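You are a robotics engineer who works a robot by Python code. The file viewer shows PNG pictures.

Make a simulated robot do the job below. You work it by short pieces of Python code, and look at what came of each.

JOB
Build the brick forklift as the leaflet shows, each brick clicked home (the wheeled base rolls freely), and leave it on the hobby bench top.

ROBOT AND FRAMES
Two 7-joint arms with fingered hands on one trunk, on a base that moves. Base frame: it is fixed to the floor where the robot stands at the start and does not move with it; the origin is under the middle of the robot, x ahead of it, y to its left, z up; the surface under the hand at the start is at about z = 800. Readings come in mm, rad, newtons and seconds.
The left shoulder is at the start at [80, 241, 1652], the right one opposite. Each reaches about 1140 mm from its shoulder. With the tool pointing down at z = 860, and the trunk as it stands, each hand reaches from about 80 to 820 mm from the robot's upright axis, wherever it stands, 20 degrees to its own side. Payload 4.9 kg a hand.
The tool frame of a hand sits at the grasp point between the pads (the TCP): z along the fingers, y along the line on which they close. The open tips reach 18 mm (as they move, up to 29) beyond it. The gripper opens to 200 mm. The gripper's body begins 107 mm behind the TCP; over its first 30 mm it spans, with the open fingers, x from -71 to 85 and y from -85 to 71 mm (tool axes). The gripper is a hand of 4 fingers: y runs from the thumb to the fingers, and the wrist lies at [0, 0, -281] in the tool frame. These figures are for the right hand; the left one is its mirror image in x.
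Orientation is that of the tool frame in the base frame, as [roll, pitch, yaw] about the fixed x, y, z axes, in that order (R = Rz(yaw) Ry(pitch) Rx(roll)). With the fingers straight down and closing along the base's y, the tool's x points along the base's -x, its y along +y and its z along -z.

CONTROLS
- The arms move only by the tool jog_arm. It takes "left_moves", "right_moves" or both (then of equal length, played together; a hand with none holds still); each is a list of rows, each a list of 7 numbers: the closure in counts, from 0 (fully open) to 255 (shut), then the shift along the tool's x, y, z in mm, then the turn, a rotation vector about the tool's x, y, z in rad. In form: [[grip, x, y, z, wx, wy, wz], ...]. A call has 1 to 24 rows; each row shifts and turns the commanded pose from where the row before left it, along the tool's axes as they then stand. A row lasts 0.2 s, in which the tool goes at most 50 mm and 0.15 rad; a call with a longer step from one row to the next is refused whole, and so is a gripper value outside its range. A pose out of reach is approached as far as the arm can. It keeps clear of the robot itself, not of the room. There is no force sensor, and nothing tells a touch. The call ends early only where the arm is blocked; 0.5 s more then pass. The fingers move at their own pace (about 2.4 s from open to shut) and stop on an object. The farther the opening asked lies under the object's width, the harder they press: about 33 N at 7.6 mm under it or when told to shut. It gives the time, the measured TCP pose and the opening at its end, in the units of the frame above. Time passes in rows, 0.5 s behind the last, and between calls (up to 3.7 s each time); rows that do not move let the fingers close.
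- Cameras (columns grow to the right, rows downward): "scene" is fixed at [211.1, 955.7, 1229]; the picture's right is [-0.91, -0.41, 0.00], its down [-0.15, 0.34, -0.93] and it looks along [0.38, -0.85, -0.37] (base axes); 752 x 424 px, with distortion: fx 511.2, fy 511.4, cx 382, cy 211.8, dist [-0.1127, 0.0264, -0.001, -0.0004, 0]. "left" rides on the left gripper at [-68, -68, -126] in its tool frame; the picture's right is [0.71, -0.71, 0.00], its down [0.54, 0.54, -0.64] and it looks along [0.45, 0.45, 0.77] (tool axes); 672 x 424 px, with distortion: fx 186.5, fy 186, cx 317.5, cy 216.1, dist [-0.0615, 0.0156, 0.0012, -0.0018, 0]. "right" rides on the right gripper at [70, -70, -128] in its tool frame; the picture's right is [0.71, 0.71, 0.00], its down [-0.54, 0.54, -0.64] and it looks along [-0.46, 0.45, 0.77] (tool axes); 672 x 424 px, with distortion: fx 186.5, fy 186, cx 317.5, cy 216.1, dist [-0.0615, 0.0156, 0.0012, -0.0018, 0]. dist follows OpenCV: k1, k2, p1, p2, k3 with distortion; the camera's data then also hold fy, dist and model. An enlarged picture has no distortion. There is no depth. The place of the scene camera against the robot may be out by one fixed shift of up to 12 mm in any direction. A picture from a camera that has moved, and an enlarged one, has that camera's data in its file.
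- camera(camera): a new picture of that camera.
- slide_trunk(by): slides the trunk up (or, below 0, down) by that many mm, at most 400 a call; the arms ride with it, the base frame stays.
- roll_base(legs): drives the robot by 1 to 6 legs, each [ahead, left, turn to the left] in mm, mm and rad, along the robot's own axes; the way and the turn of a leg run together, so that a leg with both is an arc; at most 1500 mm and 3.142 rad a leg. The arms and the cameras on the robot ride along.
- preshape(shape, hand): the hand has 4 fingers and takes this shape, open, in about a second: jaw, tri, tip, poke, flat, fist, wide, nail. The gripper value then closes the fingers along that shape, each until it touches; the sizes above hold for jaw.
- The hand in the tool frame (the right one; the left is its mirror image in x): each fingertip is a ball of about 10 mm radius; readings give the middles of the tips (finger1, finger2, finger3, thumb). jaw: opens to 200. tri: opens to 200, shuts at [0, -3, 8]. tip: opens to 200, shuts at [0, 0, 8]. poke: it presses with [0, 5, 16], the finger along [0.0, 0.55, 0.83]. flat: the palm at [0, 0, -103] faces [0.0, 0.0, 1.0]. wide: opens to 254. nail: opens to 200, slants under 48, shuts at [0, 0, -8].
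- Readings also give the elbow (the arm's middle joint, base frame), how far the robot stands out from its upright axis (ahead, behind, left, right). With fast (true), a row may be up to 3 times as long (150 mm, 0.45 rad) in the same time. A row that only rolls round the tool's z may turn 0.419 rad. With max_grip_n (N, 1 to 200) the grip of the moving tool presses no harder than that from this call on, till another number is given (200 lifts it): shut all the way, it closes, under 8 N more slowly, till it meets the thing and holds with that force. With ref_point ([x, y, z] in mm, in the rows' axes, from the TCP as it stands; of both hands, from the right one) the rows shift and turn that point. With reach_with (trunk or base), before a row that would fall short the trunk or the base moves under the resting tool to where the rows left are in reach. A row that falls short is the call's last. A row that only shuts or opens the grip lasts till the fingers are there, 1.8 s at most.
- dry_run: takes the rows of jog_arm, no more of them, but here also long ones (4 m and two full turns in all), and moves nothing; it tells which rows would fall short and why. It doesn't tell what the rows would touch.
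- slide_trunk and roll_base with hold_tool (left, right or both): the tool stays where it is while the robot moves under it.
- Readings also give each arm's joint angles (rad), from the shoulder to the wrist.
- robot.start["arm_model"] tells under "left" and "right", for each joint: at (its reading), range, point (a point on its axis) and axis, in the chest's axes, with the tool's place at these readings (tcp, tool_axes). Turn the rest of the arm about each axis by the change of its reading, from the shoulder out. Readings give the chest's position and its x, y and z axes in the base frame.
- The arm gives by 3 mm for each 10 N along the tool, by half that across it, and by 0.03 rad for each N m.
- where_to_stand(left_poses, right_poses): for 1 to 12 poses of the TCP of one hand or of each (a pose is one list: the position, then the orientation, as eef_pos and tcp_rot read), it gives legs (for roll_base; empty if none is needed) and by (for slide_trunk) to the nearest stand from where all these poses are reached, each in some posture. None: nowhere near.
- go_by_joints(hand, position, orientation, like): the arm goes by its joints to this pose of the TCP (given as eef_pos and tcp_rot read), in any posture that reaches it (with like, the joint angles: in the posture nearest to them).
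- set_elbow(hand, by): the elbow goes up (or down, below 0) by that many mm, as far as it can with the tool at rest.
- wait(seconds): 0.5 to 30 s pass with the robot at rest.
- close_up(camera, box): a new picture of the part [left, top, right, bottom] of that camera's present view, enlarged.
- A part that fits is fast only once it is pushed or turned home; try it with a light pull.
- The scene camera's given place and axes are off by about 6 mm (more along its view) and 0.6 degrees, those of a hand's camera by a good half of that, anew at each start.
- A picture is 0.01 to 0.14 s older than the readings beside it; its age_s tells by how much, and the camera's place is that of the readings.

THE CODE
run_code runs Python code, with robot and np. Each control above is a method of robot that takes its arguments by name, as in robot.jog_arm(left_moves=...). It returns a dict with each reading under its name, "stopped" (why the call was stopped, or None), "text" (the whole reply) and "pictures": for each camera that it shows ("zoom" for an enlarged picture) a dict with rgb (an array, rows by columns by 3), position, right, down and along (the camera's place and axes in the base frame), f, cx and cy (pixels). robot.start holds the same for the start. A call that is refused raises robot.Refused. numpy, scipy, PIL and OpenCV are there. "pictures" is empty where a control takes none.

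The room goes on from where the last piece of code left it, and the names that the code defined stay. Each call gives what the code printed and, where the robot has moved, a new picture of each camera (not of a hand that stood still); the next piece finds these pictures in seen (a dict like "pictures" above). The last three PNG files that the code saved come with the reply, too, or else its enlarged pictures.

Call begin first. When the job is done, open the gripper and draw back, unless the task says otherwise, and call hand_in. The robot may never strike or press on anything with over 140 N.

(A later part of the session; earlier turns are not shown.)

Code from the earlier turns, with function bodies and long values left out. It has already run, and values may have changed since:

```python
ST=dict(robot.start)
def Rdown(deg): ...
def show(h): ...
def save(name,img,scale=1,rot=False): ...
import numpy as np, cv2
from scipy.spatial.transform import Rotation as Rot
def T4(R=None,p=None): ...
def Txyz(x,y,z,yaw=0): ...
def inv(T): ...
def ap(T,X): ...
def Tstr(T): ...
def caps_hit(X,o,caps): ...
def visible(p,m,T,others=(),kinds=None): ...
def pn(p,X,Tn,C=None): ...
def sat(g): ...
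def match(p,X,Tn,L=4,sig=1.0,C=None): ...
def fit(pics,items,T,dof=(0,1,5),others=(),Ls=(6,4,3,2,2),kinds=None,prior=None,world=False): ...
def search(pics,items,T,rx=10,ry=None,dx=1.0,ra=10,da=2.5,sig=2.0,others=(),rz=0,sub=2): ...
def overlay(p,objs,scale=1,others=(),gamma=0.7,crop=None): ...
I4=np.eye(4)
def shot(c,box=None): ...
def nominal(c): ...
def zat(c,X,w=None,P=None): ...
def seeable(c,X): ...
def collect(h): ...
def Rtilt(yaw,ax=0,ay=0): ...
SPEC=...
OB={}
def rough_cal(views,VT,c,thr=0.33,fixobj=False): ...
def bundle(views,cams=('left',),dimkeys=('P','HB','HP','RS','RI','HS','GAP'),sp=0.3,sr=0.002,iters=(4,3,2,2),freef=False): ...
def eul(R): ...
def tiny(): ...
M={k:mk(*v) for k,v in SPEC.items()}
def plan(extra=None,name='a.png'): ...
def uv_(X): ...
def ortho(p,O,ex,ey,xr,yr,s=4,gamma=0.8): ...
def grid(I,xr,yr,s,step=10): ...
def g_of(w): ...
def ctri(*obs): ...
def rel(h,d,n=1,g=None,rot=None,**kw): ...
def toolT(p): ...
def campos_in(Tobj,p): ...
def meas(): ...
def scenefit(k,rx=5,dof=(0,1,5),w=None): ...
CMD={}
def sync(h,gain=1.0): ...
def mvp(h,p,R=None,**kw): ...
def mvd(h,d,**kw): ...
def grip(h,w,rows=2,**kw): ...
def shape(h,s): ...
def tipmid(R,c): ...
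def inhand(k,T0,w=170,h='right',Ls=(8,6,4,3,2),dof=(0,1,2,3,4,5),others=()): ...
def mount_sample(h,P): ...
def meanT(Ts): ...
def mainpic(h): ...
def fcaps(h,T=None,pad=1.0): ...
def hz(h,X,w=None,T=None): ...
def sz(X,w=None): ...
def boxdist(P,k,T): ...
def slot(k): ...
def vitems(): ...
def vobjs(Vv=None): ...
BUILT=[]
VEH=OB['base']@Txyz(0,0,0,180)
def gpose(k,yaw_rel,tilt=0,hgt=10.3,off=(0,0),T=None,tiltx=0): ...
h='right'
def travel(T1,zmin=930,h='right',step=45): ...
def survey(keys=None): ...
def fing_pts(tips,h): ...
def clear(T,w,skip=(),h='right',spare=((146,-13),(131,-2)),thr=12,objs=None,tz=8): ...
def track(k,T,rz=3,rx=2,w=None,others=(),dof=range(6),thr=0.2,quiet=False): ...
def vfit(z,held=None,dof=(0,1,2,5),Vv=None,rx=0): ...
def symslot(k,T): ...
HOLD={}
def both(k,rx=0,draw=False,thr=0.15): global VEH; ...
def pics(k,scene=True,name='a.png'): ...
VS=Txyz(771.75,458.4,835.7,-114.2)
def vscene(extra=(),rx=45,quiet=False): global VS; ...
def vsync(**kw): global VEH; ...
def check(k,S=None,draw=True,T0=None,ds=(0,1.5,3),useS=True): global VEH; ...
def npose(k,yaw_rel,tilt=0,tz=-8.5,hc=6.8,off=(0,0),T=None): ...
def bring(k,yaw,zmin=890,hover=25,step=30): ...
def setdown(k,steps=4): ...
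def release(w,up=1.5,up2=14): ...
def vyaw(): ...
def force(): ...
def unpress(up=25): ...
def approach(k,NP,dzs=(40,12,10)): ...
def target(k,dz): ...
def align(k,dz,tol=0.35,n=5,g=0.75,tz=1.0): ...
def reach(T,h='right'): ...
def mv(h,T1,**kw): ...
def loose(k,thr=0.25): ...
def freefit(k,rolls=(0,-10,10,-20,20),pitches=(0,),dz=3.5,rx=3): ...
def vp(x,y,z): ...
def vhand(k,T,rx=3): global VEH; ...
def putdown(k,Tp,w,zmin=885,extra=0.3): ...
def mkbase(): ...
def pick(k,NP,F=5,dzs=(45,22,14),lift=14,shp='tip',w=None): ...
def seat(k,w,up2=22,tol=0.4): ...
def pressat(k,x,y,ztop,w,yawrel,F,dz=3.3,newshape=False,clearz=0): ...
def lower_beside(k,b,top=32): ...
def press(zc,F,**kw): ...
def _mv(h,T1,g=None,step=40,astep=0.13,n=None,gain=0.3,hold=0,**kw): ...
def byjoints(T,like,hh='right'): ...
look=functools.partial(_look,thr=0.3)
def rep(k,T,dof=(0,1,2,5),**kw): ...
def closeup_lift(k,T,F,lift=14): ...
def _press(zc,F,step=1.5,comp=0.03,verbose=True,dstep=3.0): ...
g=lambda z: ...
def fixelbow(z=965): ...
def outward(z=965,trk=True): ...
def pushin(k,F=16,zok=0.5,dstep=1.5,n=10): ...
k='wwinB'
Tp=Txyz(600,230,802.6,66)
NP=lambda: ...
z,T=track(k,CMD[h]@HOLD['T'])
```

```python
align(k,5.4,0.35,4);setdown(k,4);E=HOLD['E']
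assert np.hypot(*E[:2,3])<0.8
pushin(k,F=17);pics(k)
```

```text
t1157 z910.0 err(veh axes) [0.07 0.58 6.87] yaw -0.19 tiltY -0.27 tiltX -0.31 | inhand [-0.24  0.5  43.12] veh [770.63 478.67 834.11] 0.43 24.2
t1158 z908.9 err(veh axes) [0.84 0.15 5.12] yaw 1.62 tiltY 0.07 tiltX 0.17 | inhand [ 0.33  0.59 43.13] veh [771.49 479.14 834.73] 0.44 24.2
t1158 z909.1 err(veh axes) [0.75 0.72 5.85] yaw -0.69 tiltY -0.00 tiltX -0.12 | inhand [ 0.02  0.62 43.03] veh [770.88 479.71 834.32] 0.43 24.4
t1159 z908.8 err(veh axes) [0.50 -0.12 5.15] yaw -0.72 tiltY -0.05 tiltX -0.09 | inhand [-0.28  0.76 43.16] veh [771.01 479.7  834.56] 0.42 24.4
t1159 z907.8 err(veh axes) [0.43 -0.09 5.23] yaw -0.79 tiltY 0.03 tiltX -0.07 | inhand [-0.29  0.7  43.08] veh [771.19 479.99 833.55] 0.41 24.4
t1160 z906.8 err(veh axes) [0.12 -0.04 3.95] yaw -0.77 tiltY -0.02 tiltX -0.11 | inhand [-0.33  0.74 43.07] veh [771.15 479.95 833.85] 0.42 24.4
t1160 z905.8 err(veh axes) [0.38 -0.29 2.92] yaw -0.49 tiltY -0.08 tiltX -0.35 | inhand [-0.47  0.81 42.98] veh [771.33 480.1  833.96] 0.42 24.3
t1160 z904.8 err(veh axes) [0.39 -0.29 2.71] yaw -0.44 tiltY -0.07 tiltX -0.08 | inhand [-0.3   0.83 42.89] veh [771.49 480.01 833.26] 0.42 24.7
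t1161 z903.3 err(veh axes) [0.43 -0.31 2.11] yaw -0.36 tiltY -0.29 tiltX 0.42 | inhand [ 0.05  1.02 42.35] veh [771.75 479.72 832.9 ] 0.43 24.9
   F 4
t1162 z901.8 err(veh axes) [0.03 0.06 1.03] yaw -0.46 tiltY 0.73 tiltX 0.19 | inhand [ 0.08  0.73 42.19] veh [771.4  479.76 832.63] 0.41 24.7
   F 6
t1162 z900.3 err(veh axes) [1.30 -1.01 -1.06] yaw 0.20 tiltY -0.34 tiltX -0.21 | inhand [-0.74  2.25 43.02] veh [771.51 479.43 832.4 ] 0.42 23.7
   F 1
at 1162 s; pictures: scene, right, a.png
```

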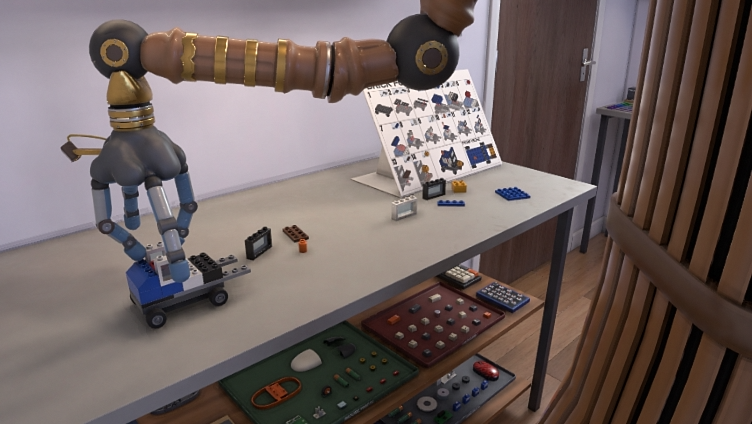

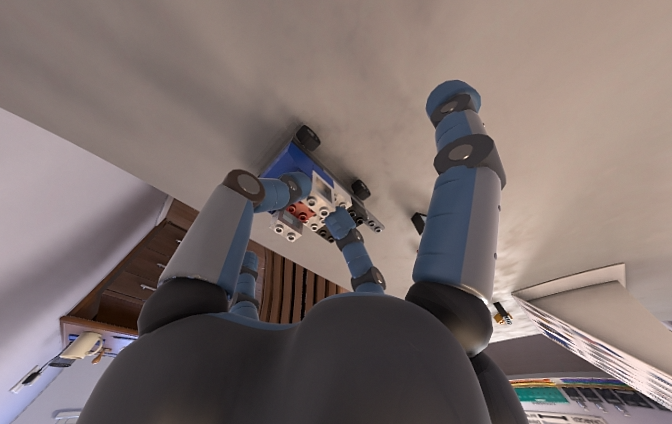

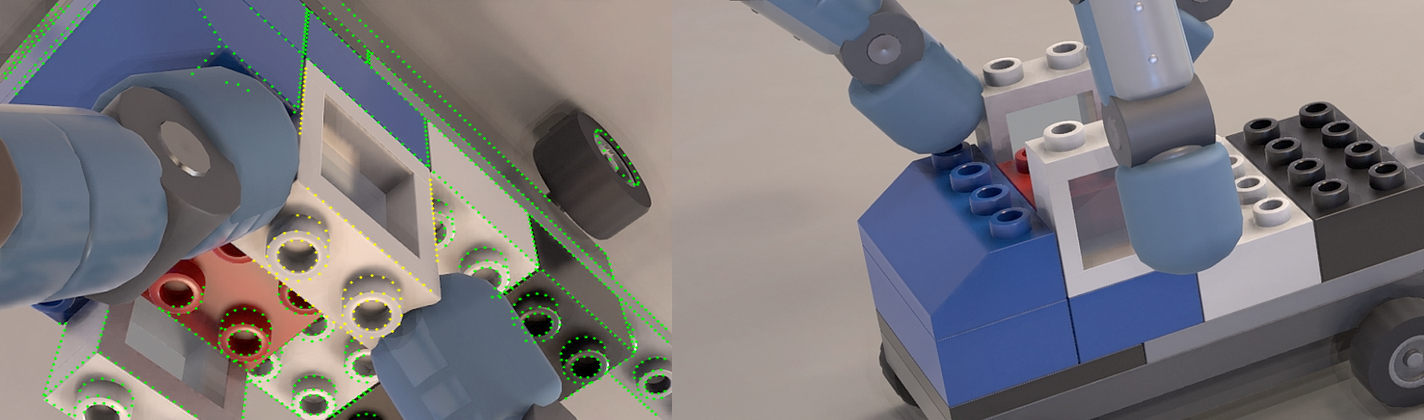

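```python
mvd(h,[0,0,-2],step=1.5,gain=0);print(force())
release(46,3,24);grip(h,90);T=check(k)
z1=hz(h,vp(-16,32,35),80);save('b.png',g(z1),1.6)
```

```text
7.138285592028524
grip 46 -> 46.4 [0.6, 33.2, 8.2] [0.2, -32.2, 8.8]
grip 90 -> 89.4 [-0.1, 55.2, 8.0] [0.0, -53.8, 8.5]
  hand wwinB err [0.00 -0.01 -0.09] yaw -0.51 tiltY 0.73 tiltX 0.52 sc 0.53 0.42 veh [773.09 482.33 834.24] yaw -114.83
  scene wwinB err [0.00 -0.00 0.29] yaw -0.29 tiltY 0.25 tiltX 0.58 sc 0.46 0.4 veh [771.74 481.95 835.70] yaw -114.94
at 1167 s; pictures: scene, right, a.png, b.png
```

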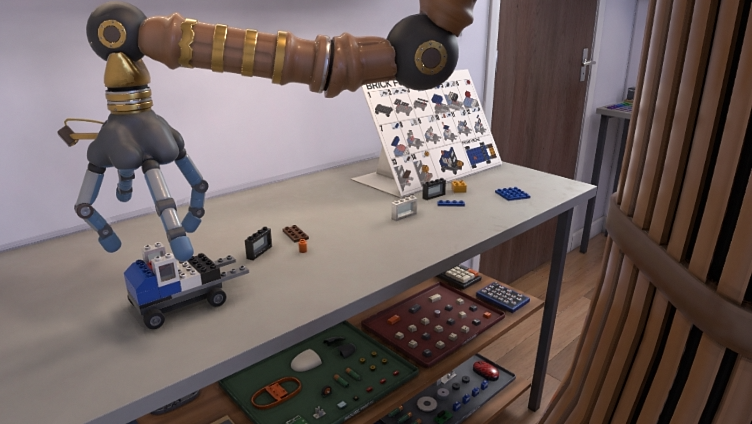

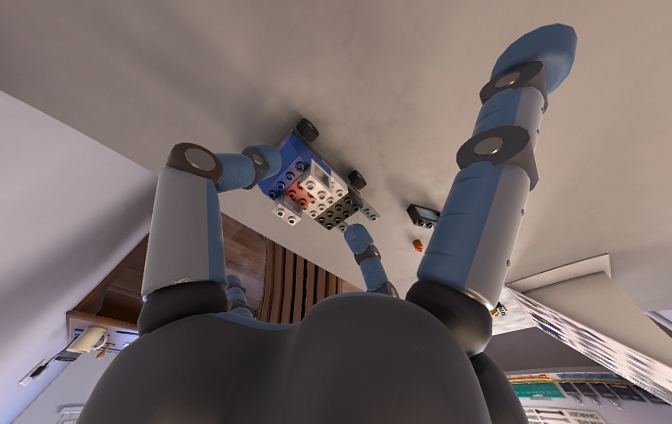

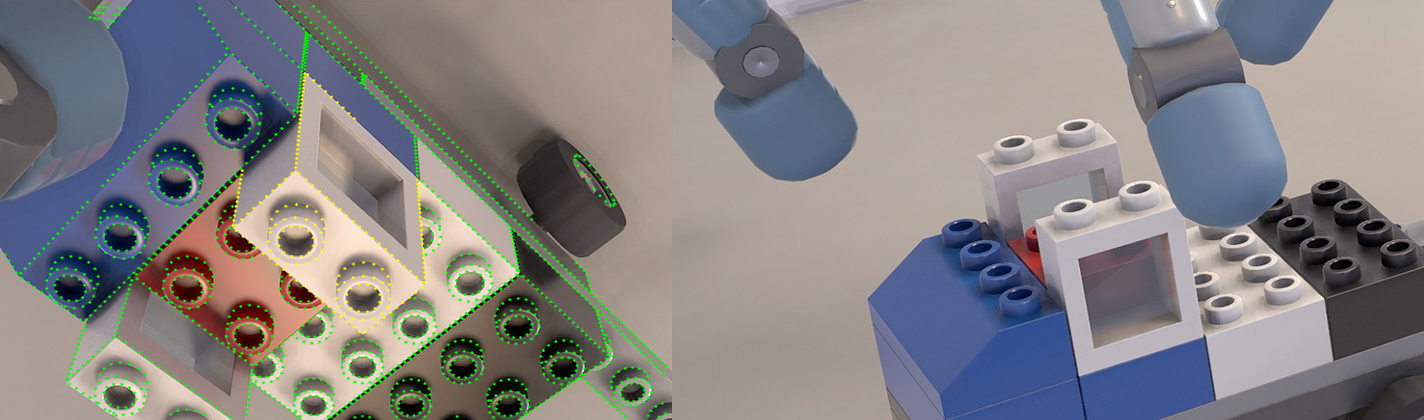

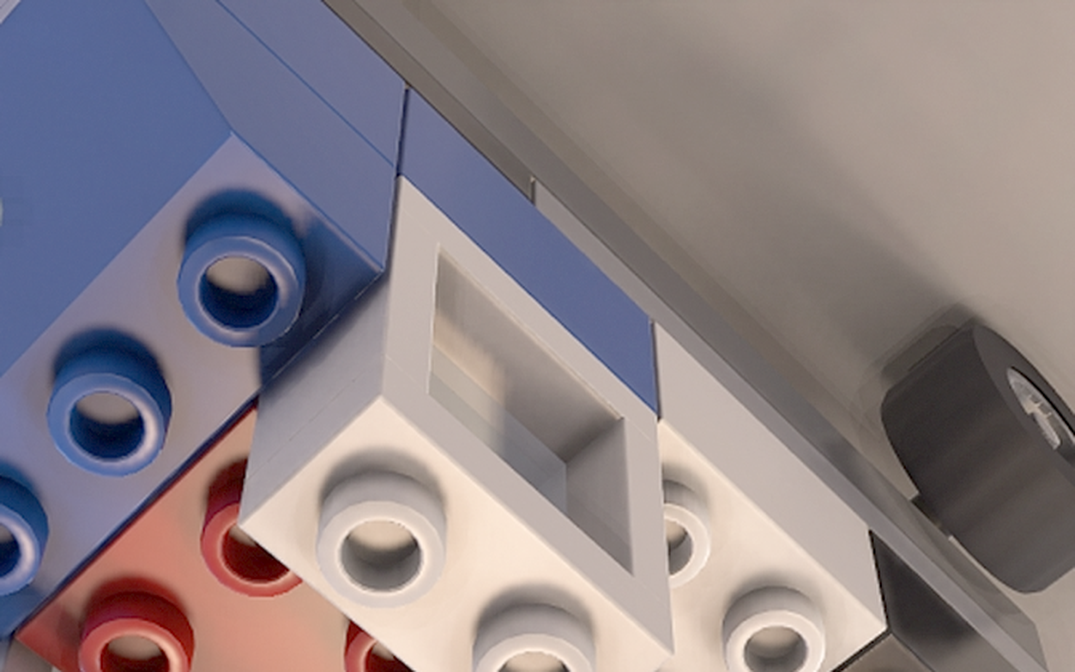

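```python
ok=pressat(k,-16,0,64.0,29,0,38,dz=0.3);print(ok)
S0=HOLD['S'];T=check('wwinA',S=slot('wwinA'),draw=False)
```

```text
grip 29 -> 29.0 [-0.4, 24.8, 7.9] [-0.7, -23.6, 8.2]
veh [771.41 481.77 834.60] yaw -115.18 0.44 tcp in veh [-15.08  -0.07  99.89]
veh [770.30 482.10 834.95] yaw -114.83 0.45 tcp in veh [-16.16   1.25  88.16]
tips under load [0.1, 24.3, 7.9] [0.5, -23.2, 7.8]
press (dz,F): [(2.7, 8), (1.3, 13), (1.4, 24), (1.3, 33), (1.5, 44)]
grip 90 -> 88.9 [0.3, 55.0, 8.1] [-0.2, -55.6, 7.8]
  hand wwinB err [-0.00 0.01 1.23] yaw 0.22 tiltY 0.27 tiltX -1.18 sc 0.17 0.42 veh [770.71 480.91 834.49] yaw -114.88
  scene wwinB err [-0.00 0.00 3.00] yaw -0.30 tiltY -1.04 tiltX -0.80 sc 0.28 0.41 veh [771.34 481.03 835.70] yaw -114.92
False
Traceback (most recent call last):
  File "code57", line 14, in vsync
    vscene(**kw);VEH=T4(None,OFFS)@VS;OB['base']=VEH
    ~~~~~~^^^^^^
  File "code56", line 6, in vscene
    z=sz(ap(VS,np.array([0,0,15.])),230)
  File "code13", line 30, in zat
    P=nominal(c);uv=cproj(P,np.array(X,float))[0];H,W=P['rgb'].shape[:2]
  File "code13", line 23, in nominal
    P=dict(S0[c]);P['cam']=c
           ~~^^^
IndexError: only integers, slices (`:`), ellipsis (`...`), numpy.newaxis (`None`) and integer or boolean arrays are valid indices
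at 1187 s; pictures: scene, right, a.png
```

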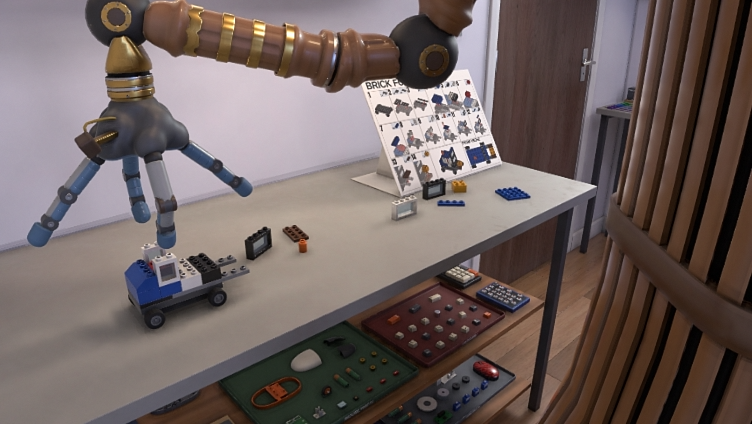

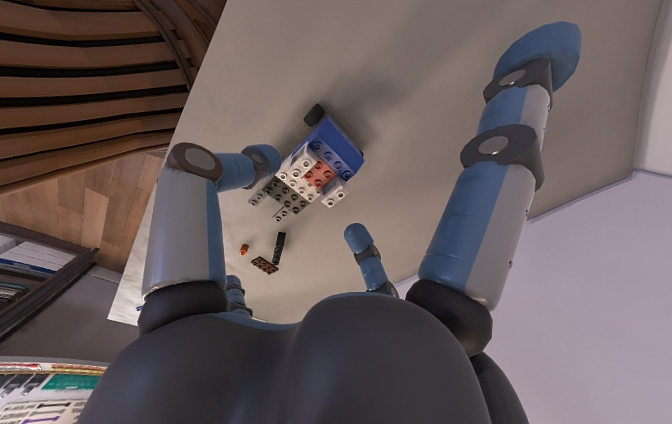

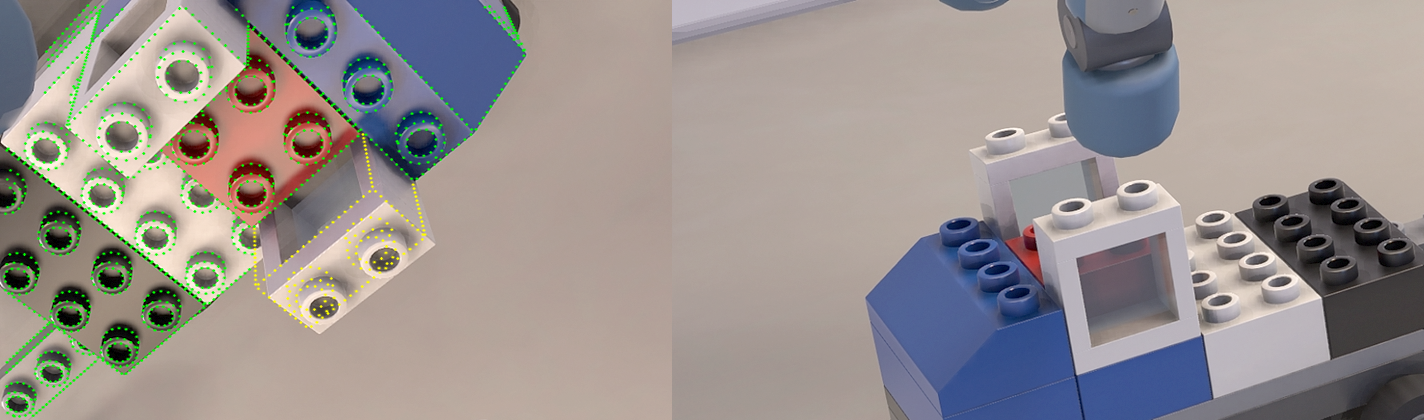

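```python
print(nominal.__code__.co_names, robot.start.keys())
S0=robot.start['pictures'];print({c:list(S0[c].keys()) for c in S0})
vsync(quiet=False)
vhand(k,VEH@HOLD['S'])
z,T,E,sc=freefit(k,rolls=(-6,-3,-9,0),dz=1,rx=1.8)
zs=sz(ap(VS,np.array([-16,24,45.])),110)
save('a.png',np.hstack([overlay(z,[(M[k],T,(255,255,0))]+vobjs())[:420],g(zs)]))
T=check('wwinA',S=slot('wwinA'),draw=False)
```

```text
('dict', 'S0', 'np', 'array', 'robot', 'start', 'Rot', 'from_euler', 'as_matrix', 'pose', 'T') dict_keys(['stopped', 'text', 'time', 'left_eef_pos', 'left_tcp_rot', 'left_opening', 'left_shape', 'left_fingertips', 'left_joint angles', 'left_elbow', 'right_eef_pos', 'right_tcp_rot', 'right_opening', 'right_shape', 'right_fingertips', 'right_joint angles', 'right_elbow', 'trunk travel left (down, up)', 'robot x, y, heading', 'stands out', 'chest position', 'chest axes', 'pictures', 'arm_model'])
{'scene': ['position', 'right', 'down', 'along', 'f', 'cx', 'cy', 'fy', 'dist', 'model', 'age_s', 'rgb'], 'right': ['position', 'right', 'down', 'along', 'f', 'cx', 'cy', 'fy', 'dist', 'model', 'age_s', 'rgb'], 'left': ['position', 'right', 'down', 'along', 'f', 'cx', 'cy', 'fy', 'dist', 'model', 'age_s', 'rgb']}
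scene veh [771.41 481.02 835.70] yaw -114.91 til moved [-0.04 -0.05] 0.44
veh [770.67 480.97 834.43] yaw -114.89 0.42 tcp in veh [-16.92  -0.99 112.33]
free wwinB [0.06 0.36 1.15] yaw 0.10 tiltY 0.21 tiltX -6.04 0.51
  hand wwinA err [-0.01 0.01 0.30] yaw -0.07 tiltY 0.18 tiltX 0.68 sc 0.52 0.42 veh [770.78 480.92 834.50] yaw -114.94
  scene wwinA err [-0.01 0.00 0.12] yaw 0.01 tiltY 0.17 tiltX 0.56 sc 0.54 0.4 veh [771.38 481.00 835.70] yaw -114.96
at 1187 s; pictures: a.png
```

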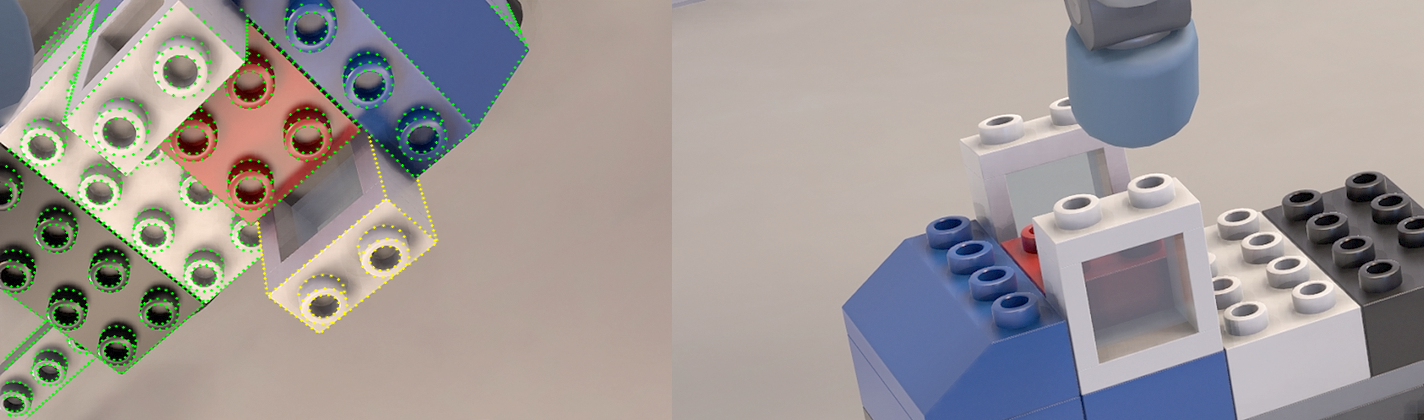

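```python
k='wwinB'
z,T,E,sc=freefit(k,rolls=(-6,),dz=1,rx=1.8);Trel=inv(VEH)@T
mvd(h,[0,0,12],step=10);grip(h,48,rows=3,max_grip_n=200)
G=lambda dz:T4(Rdown(vyaw()-90),ap(VEH@Trel,np.array([0,0,34.2]))+[0,0,8+dz])
mv(h,G(45),step=15,astep=0.14);vhand(k,VEH@Trel)
mv(h,G(16),step=6,gain=0);vhand(k,VEH@Trel)
mv(h,G(0.5),step=4,gain=0);vhand(k,VEH@Trel)
z,T=track(k,VEH@Trel,others=vobjs());HOLD['T']=inv(CMD[h])@T;print(ap(inv(T),ap(CMD[h],np.array([0,0,8.]))))
E=both(k);pics(k)
```

```text
free wwinB [0.09 0.17 1.09] yaw 0.16 tiltY 0.17 tiltX -6.04 0.51
grip 48 -> 47.5 [0.2, 32.8, 8.0] [0.4, -33.4, 8.0]
veh [771.37 481.69 833.99] yaw -114.82 0.4 tcp in veh [-14.6   27.61 114.42]
veh [770.71 481.46 834.39] yaw -115.01 0.4 tcp in veh [-16.39  28.22  84.6 ]
veh [771.45 481.52 834.78] yaw -115.19 0.42 tcp in veh [-15.54  27.06  69.11]
t1194.3 z903.9 wwinB in tool [3.14 -0.38 -42.26] yaw 89.66 tiltY 0.37 tiltX -6.26 0.5 47.6
[ 0.14 -0.61 34.4 ]
t1194 z903.9 err(veh axes) [0.06 -0.15 0.78] yaw -0.11 tiltY 0.38 tiltX -6.26 | inhand [-3.14 -0.38 42.26] veh [771.5  481.48 834.95] 0.41 47.6
at 1194 s; pictures: scene, right, a.png
```

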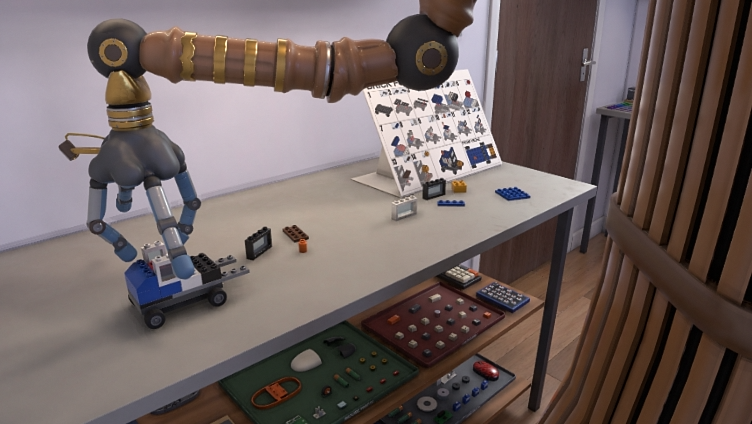

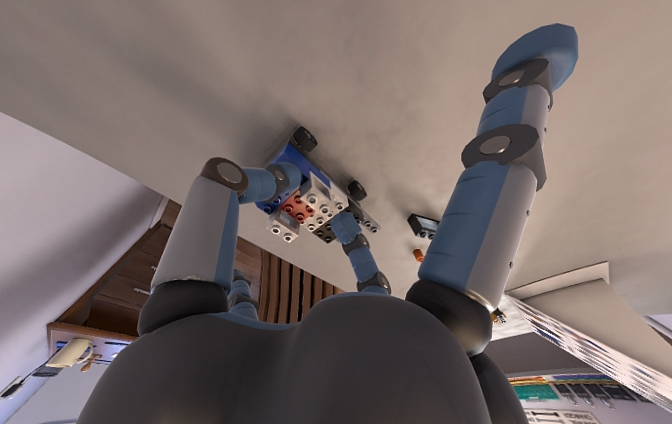

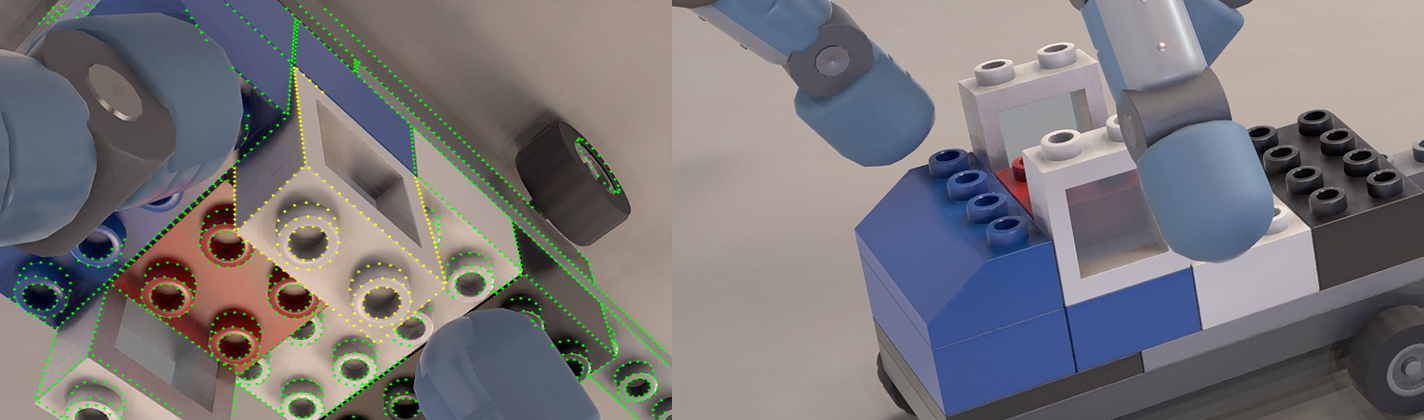

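```python
def measin(k):
    """pose of a part that is on its studs, with its foot held near the slot"""
    global VEH
    S=HOLD['S'];E0=HOLD['E'];R0=E0[:3,:3]
    z=hz(h,ap(VEH@S,np.array([0,0,M[k].H*0.55])),max(112,SPEC[k][1]*22,SPEC[k][2]*30));z2=hz(h,ap(VEH,np.array([S[0,3]*0.5,0,S[2,3]*0.7])),200)
    Tl=T4(R0@S[:3,:3],S[:3,3]+[0,0,max(0.3,E0[2,3])])
    Vv,i=vfit([z,z2],(M[k],VEH@Tl),rx=2.4);VEH=Vv;OB['base']=VEH;best=None
    oth=[(m_,t_@Txyz(0,0,-0.8)) for (m_,t_),n in zip(vobjs(),['base']+BUILT) if n!=k]
    for a_,b_,dz in((0,0,0),(2,0,0),(-2,0,0),(0,2,0),(0,-2,0),(0,0,-1)):
        Ti=Vv@T4(Rot.from_euler('xy',[a_,b_],degrees=True).as_matrix()@Tl[:3,:3],Tl[:3,3]+[0,0,dz])
        Tp,j=fit([z],[(M[k],I4)],Ti,range(6),others=oth,Ls=(8,6,4,3,2),prior=(Ti,np.r_[[.2]*2,5,[.1]*3]))
        if best is None or j['sc']>best[1]:best=(Tp,j['sc'])
    Tp=best[0];Sw=Vv@S
    E=T4(Vv[:3,:3].T)@T4(None,Tp[:3,3]-Sw[:3,3])@T4(Tp[:3,:3]@Sw[:3,:3].T@Vv[:3,:3])
    HOLD['E']=E;HOLD['T']=inv(CMD[h])@Tp;HOLD['z']=(z,z2,Tp)
    top=ap(E,np.array([0,0,M[k].H]))
    print('t%.0f'%ST['time'],k,Tstr(E),'top',np.round(top[:2],2),'sc',round(best[1],2),round(i['sc'],2),'F',round(force()),'veh',VEH[:3,3],'ih',HOLD['T'][:3,3])
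    return E,top
grip(h,0,rows=4,max_grip_n=9);E,top=measin(k)
for i in range(5):
    d=np.clip(-top[:2]*0.8,-1.3,1.3);d[0]=0
    mvd(h,VEH[:3,:3]@np.r_[d,-0.8 if force()<12 else 0],step=1,gain=0);E,top=measin(k)
    if abs(top[1])<0.3 and i>=2: break
pics(k)
```

```text
grip 0 -> 28.3 [0.1, 23.1, 8.2] [0.4, -22.4, 8.0]
t1197 wwinB [-0.03 -0.01 1.17] yaw -0.16 tiltY 0.25 tiltX -6.12 top [0.15 4.02] sc 0.48 0.4 F -1 veh [771.39 481.56 835.11] ih [-3.1  -0.43 41.71]
t1197 wwinB [-0.02 -0.07 0.96] yaw -0.08 tiltY 0.13 tiltX -4.95 top [0.07 3.2 ] sc 0.47 0.4 F 3 veh [770.86 481.7  834.28] ih [-2.37 -0.29 41.94]
t1198 wwinB [0.02 0.00 0.64] yaw -0.12 tiltY 0.23 tiltX -1.52 top [0.17 1.01] sc 0.49 0.4 F -3 veh [771.5  481.31 833.88] ih [-0.26 -0.17 41.87]
t1199 wwinB [0.03 0.03 0.47] yaw -0.16 tiltY 0.29 tiltX 0.34 top [ 0.23 -0.2 ] sc 0.47 0.4 F 4 veh [771.79 481.21 833.48] ih [ 0.88 -0.18 41.64]
at 1199 s; pictures: scene, right, a.png
```

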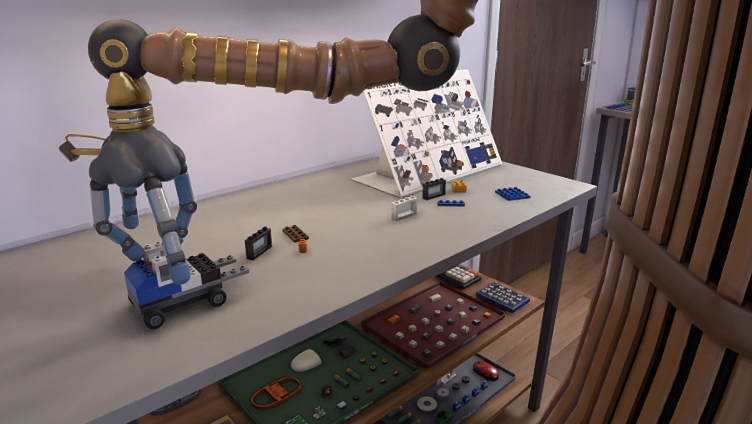

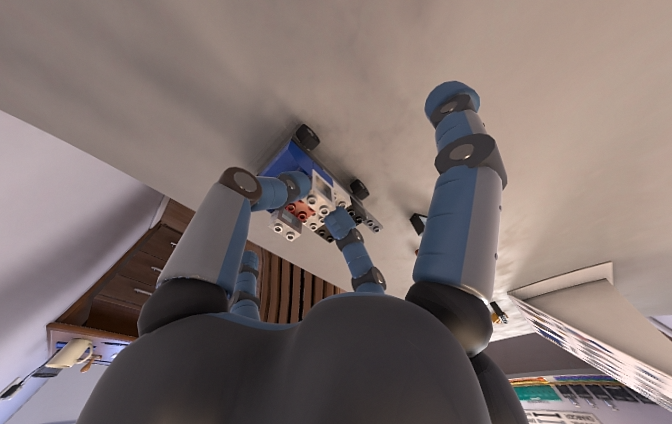

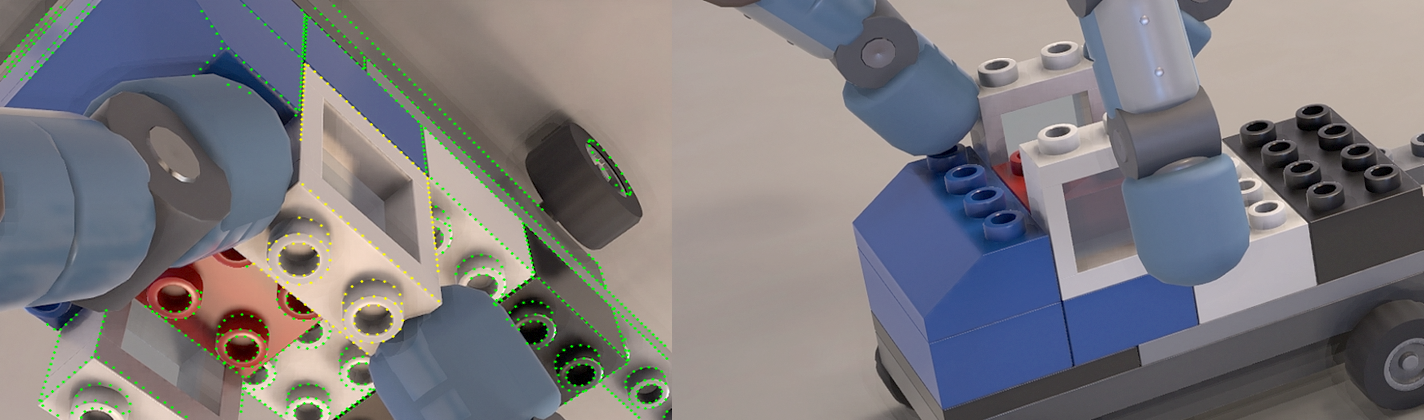

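```python
for i in range(4):
    d=np.clip(-top[:2]*0.6,-1,1);d[0]=0
    mvd(h,VEH[:3,:3]@np.r_[d,-1.1],step=1,gain=0);E,top=measin(k)
    if E[2,3]<0.15 and abs(top[1])<0.35 and i>=1: break
for i in range(4):
    if abs(top[1])<0.35: break
    mvd(h,VEH[:3,:3]@np.r_[0,-top[1]*0.7,0],step=1,gain=0);E,top=measin(k)
print(top)
grip(h,40,rows=3);E,top=measin(k)
mvd(h,[0,0,26],step=4,gain=0);grip(h,90);T=check(k)
```

```text
t1200 wwinB [0.02 0.00 0.42] yaw -0.09 tiltY 0.25 tiltX -0.28 top [0.19 0.19] sc 0.48 0.4 F 6 veh [771.6  481.31 832.66] ih [ 0.52 -0.2  41.41]
t1200 wwinB [0.01 -0.02 0.06] yaw -0.02 tiltY 0.09 tiltX -0.64 top [0.07 0.4 ] sc 0.46 0.4 F 5 veh [771.32 481.45 832.3 ] ih [ 0.31 -0.19 41.02]
t1201 wwinB [0.01 -0.02 0.03] yaw -0.00 tiltY 0.07 tiltX -0.58 top [0.06 0.36] sc 0.47 0.4 F 8 veh [771.03 481.57 831.52] ih [ 0.24 -0.17 40.73]
t1201 wwinB [0.02 0.01 -0.14] yaw -0.07 tiltY 0.06 tiltX -0.08 top [0.06 0.07] sc 0.48 0.4 F 14 veh [771.03 481.54 830.96] ih [ 0.5  -0.14 40.37]
[ 0.06  0.07 37.73]
grip 40 -> 40.4 [-0.1, 28.1, 7.4] [0.1, -29.4, 6.7]
t1203 wwinB [-0.02 -0.06 -0.09] yaw -0.01 tiltY -0.22 tiltX -0.00 top [-0.16 -0.06] sc 0.46 0.39 F 7 veh [773.3  486.37 832.45] ih [ 0.49 -5.44 38.83]
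grip 90 -> 91.1 [-0.1, 54.8, 8.7] [0.1, -54.9, 8.3]
  hand wwinB err [0.00 -0.00 -0.48] yaw -0.16 tiltY 0.55 tiltX 0.44 sc 0.51 0.41 veh [772.44 485.46 834.58] yaw -115.46
  scene wwinB err [0.00 -0.00 0.26] yaw -0.05 tiltY 0.13 tiltX 0.53 sc 0.47 0.4 veh [773.56 485.37 835.70] yaw -115.14
at 1206 s; pictures: scene, right, a.png
```

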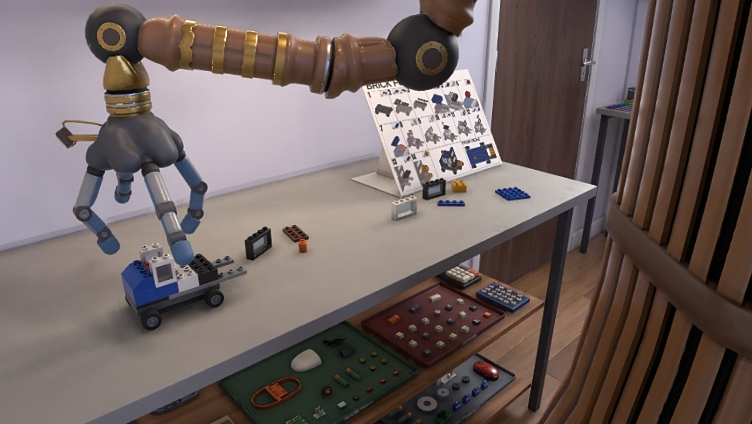

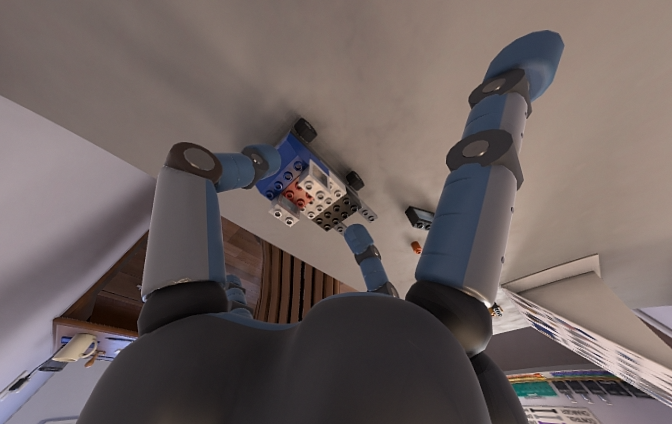

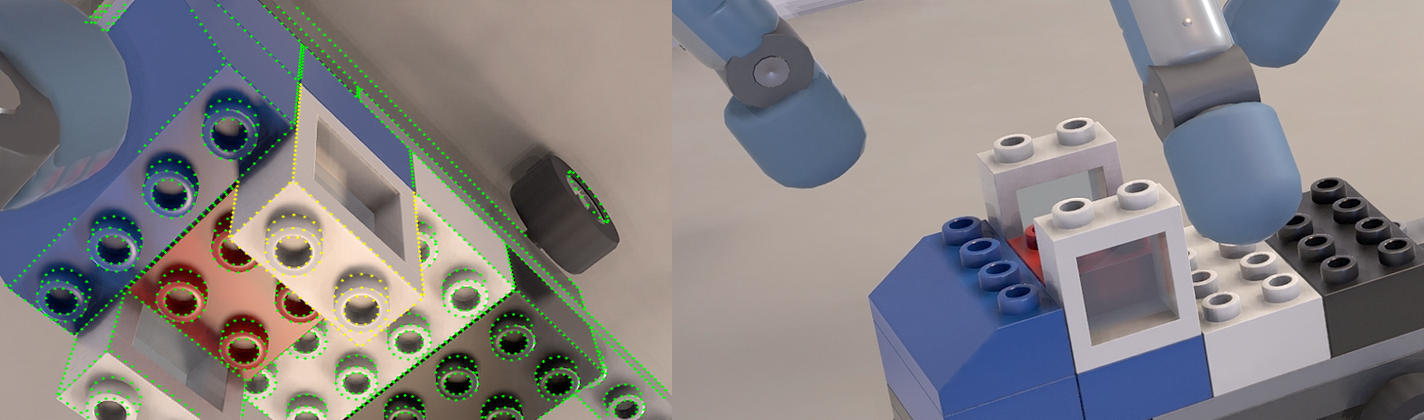

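```python
BUILT.append('wwinB');OB.pop('wwinB')
k='wwin4';NP=lambda:gpose(k,-90,0,30)
c=clear(NP(),78,(k,),spare=((146,-13),(130,0),(116,7)),thr=20);print(c)
assert min(c.values(),default=99)>8
mvd(h,[0,0,955-CMD[h][2,3]],step=15)
travel(T4(Rdown(-113),[720,230,950]),zmin=950,step=40)
z,T=pick(k,NP,4,dzs=(50,28,16),lift=10,w=78)
grip(h,0,rows=3,max_grip_n=14);z,T=track(k,CMD[h]@HOLD['T']);HOLD['T']=inv(CMD[h])@T
save('a.png',overlay(z,[(M[k],T,(255,255,0))]))
```

```text
{}
grip 78 -> 77.0 [-0.1, 48.0, 8.2] [0.2, -47.8, 7.9]
right [588.9 -10.8 889. ] [  0.02  -0.06 -23.87] open 77.5 q [ 0.36 -0.35  0.43  2.04  0.14 -1.72 -1.47] t 1215.7
wwin4 [590.91 -8.74 802.04] yaw 66.04 tiltY 0.00 tiltX 0.00 | tool [0.14 1.79 -88.05] yaw 89.96 tiltY 0.01 tiltX 0.02 0.48
wwin4 [591.13 -9.64 801.67] yaw 65.99 tiltY 0.00 tiltX 0.00 | tool [0.57 -0.73 -66.37] yaw 89.95 tiltY 0.00 tiltX 0.00 0.45
wwin4 [590.70 -9.57 802.24] yaw 65.96 tiltY 0.00 tiltX 0.00 | tool [-0.43 -0.12 -53.43] yaw 89.97 tiltY 0.00 tiltX 0.00 0.46
840.2 in tool [-0.29 0.45 -37.64] yaw 89.95 tiltY 0.00 tiltX 0.00 [-0.1, 48.0, 8.2] [-0.2, -49.2, 7.8] 77.5
grip 0 -> 60.3 [0.1, 39.7, 7.6] [-0.2, -39.2, 8.6]
t1220.3 z840.2 wwin4 in tool [-0.27 0.46 -37.51] yaw 89.91 tiltY -0.52 tiltX 0.12 0.44 60.3
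t1221.5 z850.2 wwin4 in tool [-0.28 0.47 -37.52] yaw 89.91 tiltY -0.55 tiltX 0.12 0.43 60.3
[[126.4, 0.0, 1.2], [0.1, 39.7, 7.6], [-134.9, 0.1, -4.2], [-0.2, -39.2, 8.6]]
grip 0 -> 59.5 [0.1, 39.7, 7.6] [-0.3, -38.0, 8.3]
t1222.3 z850.2 wwin4 in tool [-0.31 0.37 -36.99] yaw 89.89 tiltY 0.26 tiltX 0.12 0.44 59.5
at 1222 s; pictures: scene, right, a.png
```

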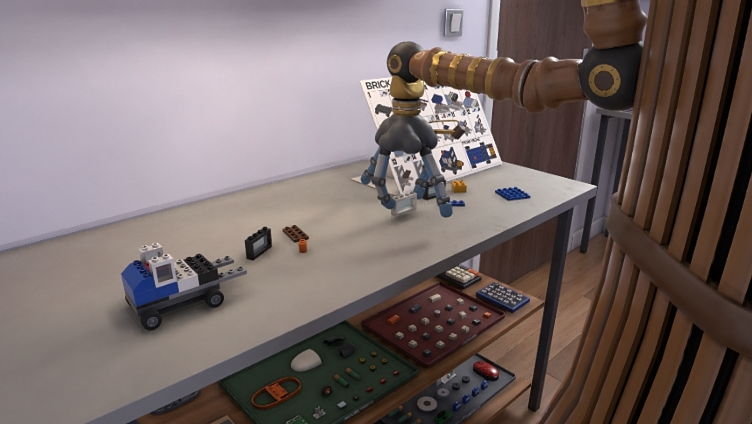

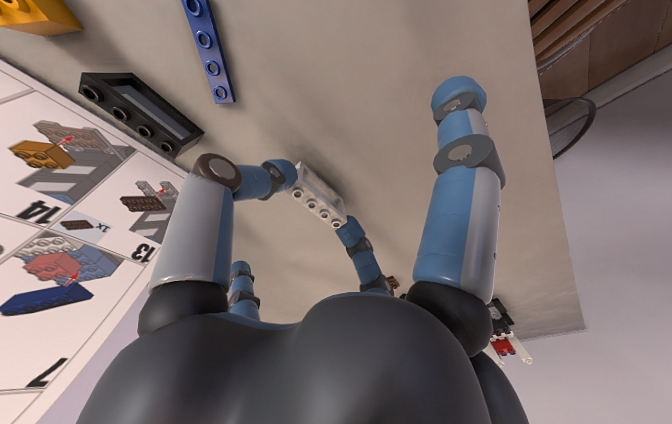

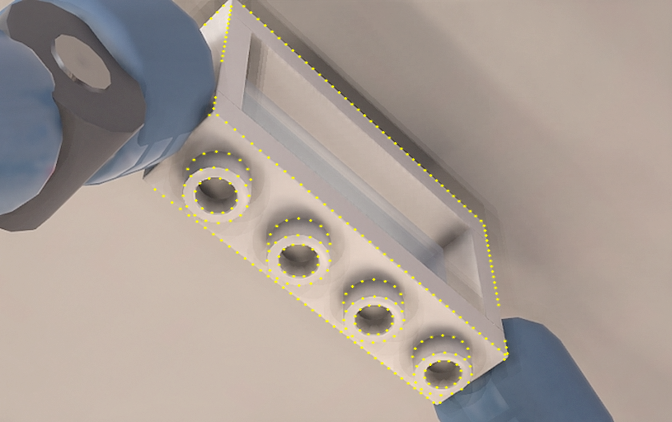

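```python
outward()
HOLD['bias']=np.array([0.,0,0])
E=bring(k,-113,zmin=965,hover=50)
align(k,25,1.0,1);align(k,12,0.8,2);align(k,7,0.6,2);pics(k)
```

```text
q [-0.59, 0.019, 0.918, 1.885, -0.016, -1.906, 0.49]
right [780.2 339.4 964.9] [  -0.03   -0.11 -112.73] open 59.7 q [ 0.32  0.14 -0.31  1.78  0.05 -1.92  0.83] t 1236.2
None [411.9, 173.3, 1142.7]
t1236.2 z965.0 wwin4 in tool [-0.41 0.54 -37.25] yaw 89.92 tiltY -0.02 tiltX 0.28 0.43 59.7
scene veh [773.70 485.29 835.70] yaw -115.18 til moved [0.03 0.01] 0.43
right [762.3 462.9 948.1] [  -0.09   -0.29 -115.31] open 59.7 q [ 0.18  0.24 -0.43  1.63  0.1  -1.85  1.14] t 1238.9
scene veh [773.73 485.30 835.70] yaw -115.18 til moved [-0.02  0.02] 0.42
t1239 z947.9 err(veh axes) [0.63 0.14 49.84] yaw 0.03 tiltY 0.05 tiltX 0.11 | inhand [ 0.35  0.77 37.61] veh [773.53 484.88 834.5 ] 0.44 59.7
t1241 z923.0 err(veh axes) [-0.12 0.67 25.55] yaw -0.15 tiltY -0.15 tiltX -0.29 | inhand [ 0.44  0.39 37.29] veh [772.56 485.3  834.27] 0.44 59.7
t1242 z909.5 err(veh axes) [-0.71 -0.81 11.54] yaw -0.24 tiltY 0.02 tiltX -0.06 | inhand [ 0.44  0.35 37.32] veh [772.89 484.35 834.7 ] 0.43 59.7
t1242 z909.8 err(veh axes) [-0.37 -0.17 12.02] yaw 0.28 tiltY -0.00 tiltX 0.21 | inhand [ 0.45  0.25 37.37] veh [772.81 484.2  834.51] 0.43 59.3
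t1243 z904.8 err(veh axes) [0.40 0.11 7.52] yaw -0.25 tiltY 0.00 tiltX -0.05 | inhand [ 0.46  0.17 37.25] veh [772.74 484.68 834.11] 0.43 59.3
at 1243 s; pictures: scene, right, a.png
```

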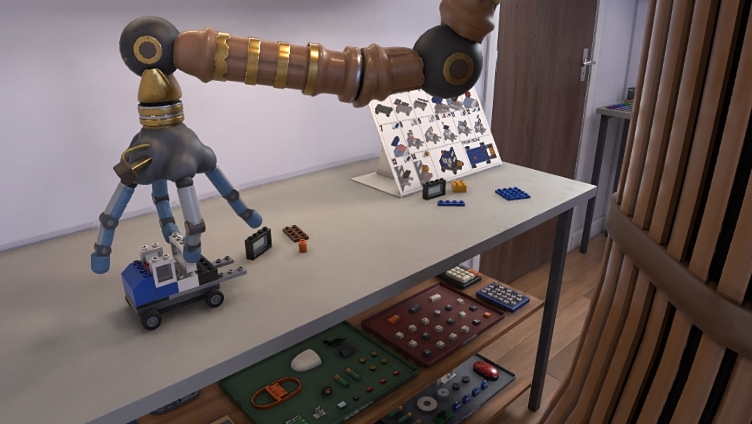

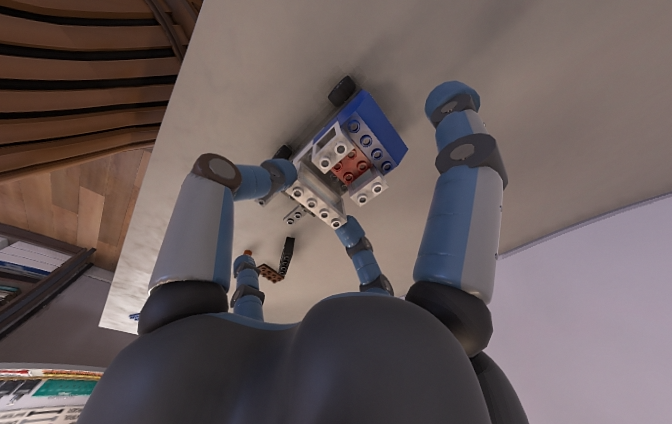

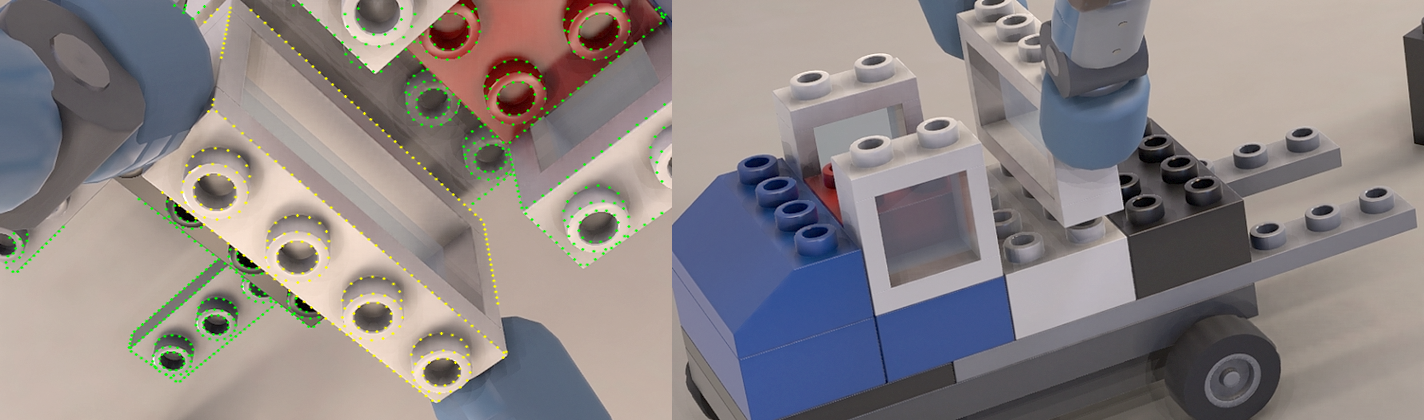

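```python
def pushin(k,F=24,zok=0.15,dstep=1.4,n=12,extra=1):
    ex=0
    for i in range(n):
        mvd(h,[0,0,-dstep],step=1.5,gain=0);E,top=measin(k);f=force()
        if np.hypot(*top[:2])>2.2: print('leaning');break
        if E[2,3]<zok:
            ex+=1
            if ex>extra: break
        if f>F: break
    return E,top
align(k,5.3,0.35,4);setdown(k,4);E=HOLD['E']
assert np.hypot(*E[:2,3])<0.8
E,top=pushin(k,F=27);pics(k)
```

```text
t1244 z902.6 err(veh axes) [-0.04 0.71 5.49] yaw 0.33 tiltY 0.01 tiltX 0.00 | inhand [ 0.47  0.16 37.24] veh [772.21 484.9  833.93] 0.42 59.3
t1244 z902.4 err(veh axes) [-0.12 0.10 5.35] yaw -0.23 tiltY 0.00 tiltX 0.00 | inhand [ 0.47  0.16 37.25] veh [772.11 484.82 833.92] 0.42 59.3
t1245 z901.4 err(veh axes) [0.26 0.38 4.98] yaw -0.19 tiltY 0.00 tiltX 0.00 | inhand [ 0.47  0.16 37.25] veh [772.04 485.27 833.29] 0.41 59.3
t1245 z900.4 err(veh axes) [-0.03 0.02 3.54] yaw -0.15 tiltY 0.17 tiltX 0.01 | inhand [ 0.57  0.18 37.16] veh [772.13 485.22 833.81] 0.41 59.3
t1246 z899.4 err(veh axes) [-0.01 0.13 3.20] yaw -0.05 tiltY -0.23 tiltX 0.14 | inhand [ 0.33  0.23 37.16] veh [772.02 485.04 833.16] 0.41 59.6
t1246 z898.4 err(veh axes) [-0.01 0.12 3.16] yaw -0.07 tiltY -0.14 tiltX 0.12 | inhand [ 0.38  0.33 36.94] veh [772.12 485.05 832.42] 0.42 59.6
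t1247 wwin4 [-0.02 0.03 3.07] yaw -0.11 tiltY -0.20 tiltX 0.13 top [-0.15 -0.05] sc 0.5 0.42 F 8 veh [772.11 485.05 831.51] ih [ 0.39  0.24 36.53]
t1247 wwin4 [-0.03 0.01 3.00] yaw -0.19 tiltY -0.33 tiltX 0.21 top [-0.24 -0.13] sc 0.5 0.43 F 13 veh [772.06 484.95 830.51] ih [ 0.29  0.22 36.2 ]
t1247 wwin4 [-0.02 0.02 2.77] yaw -0.19 tiltY -0.40 tiltX 0.34 top [-0.28 -0.2 ] sc 0.5 0.44 F 16 veh [772.02 484.94 829.59] ih [ 0.25  0.2  35.95]
t1248 wwin4 [-0.02 0.04 1.02] yaw -0.18 tiltY -0.24 tiltX 0.43 top [-0.18 -0.25] sc 0.49 0.44 F 13 veh [772.05 485.04 829.91] ih [ 0.35  0.2  35.99]
t1248 wwin4 [-0.02 0.04 0.21] yaw -0.15 tiltY 0.34 tiltX 0.24 top [ 0.21 -0.12] sc 0.48 0.44 F 15 veh [772.03 485.41 829.46] ih [ 0.68  0.01 35.85]
t1249 wwin4 [-0.02 0.03 0.02] yaw -0.12 tiltY 0.33 tiltX 0.02 top [0.2  0.01] sc 0.48 0.45 F 19 veh [772.07 485.41 828.34] ih [ 0.7   0.06 35.76]
t1249 wwin4 [-0.03 0.03 0.08] yaw -0.22 tiltY 0.26 tiltX 0.04 top [0.15 0.  ] sc 0.48 0.43 F 23 veh [771.82 485.5  827.37] ih [ 0.68 -0.21 35.27]
at 1249 s; pictures: scene, right, a.png
```

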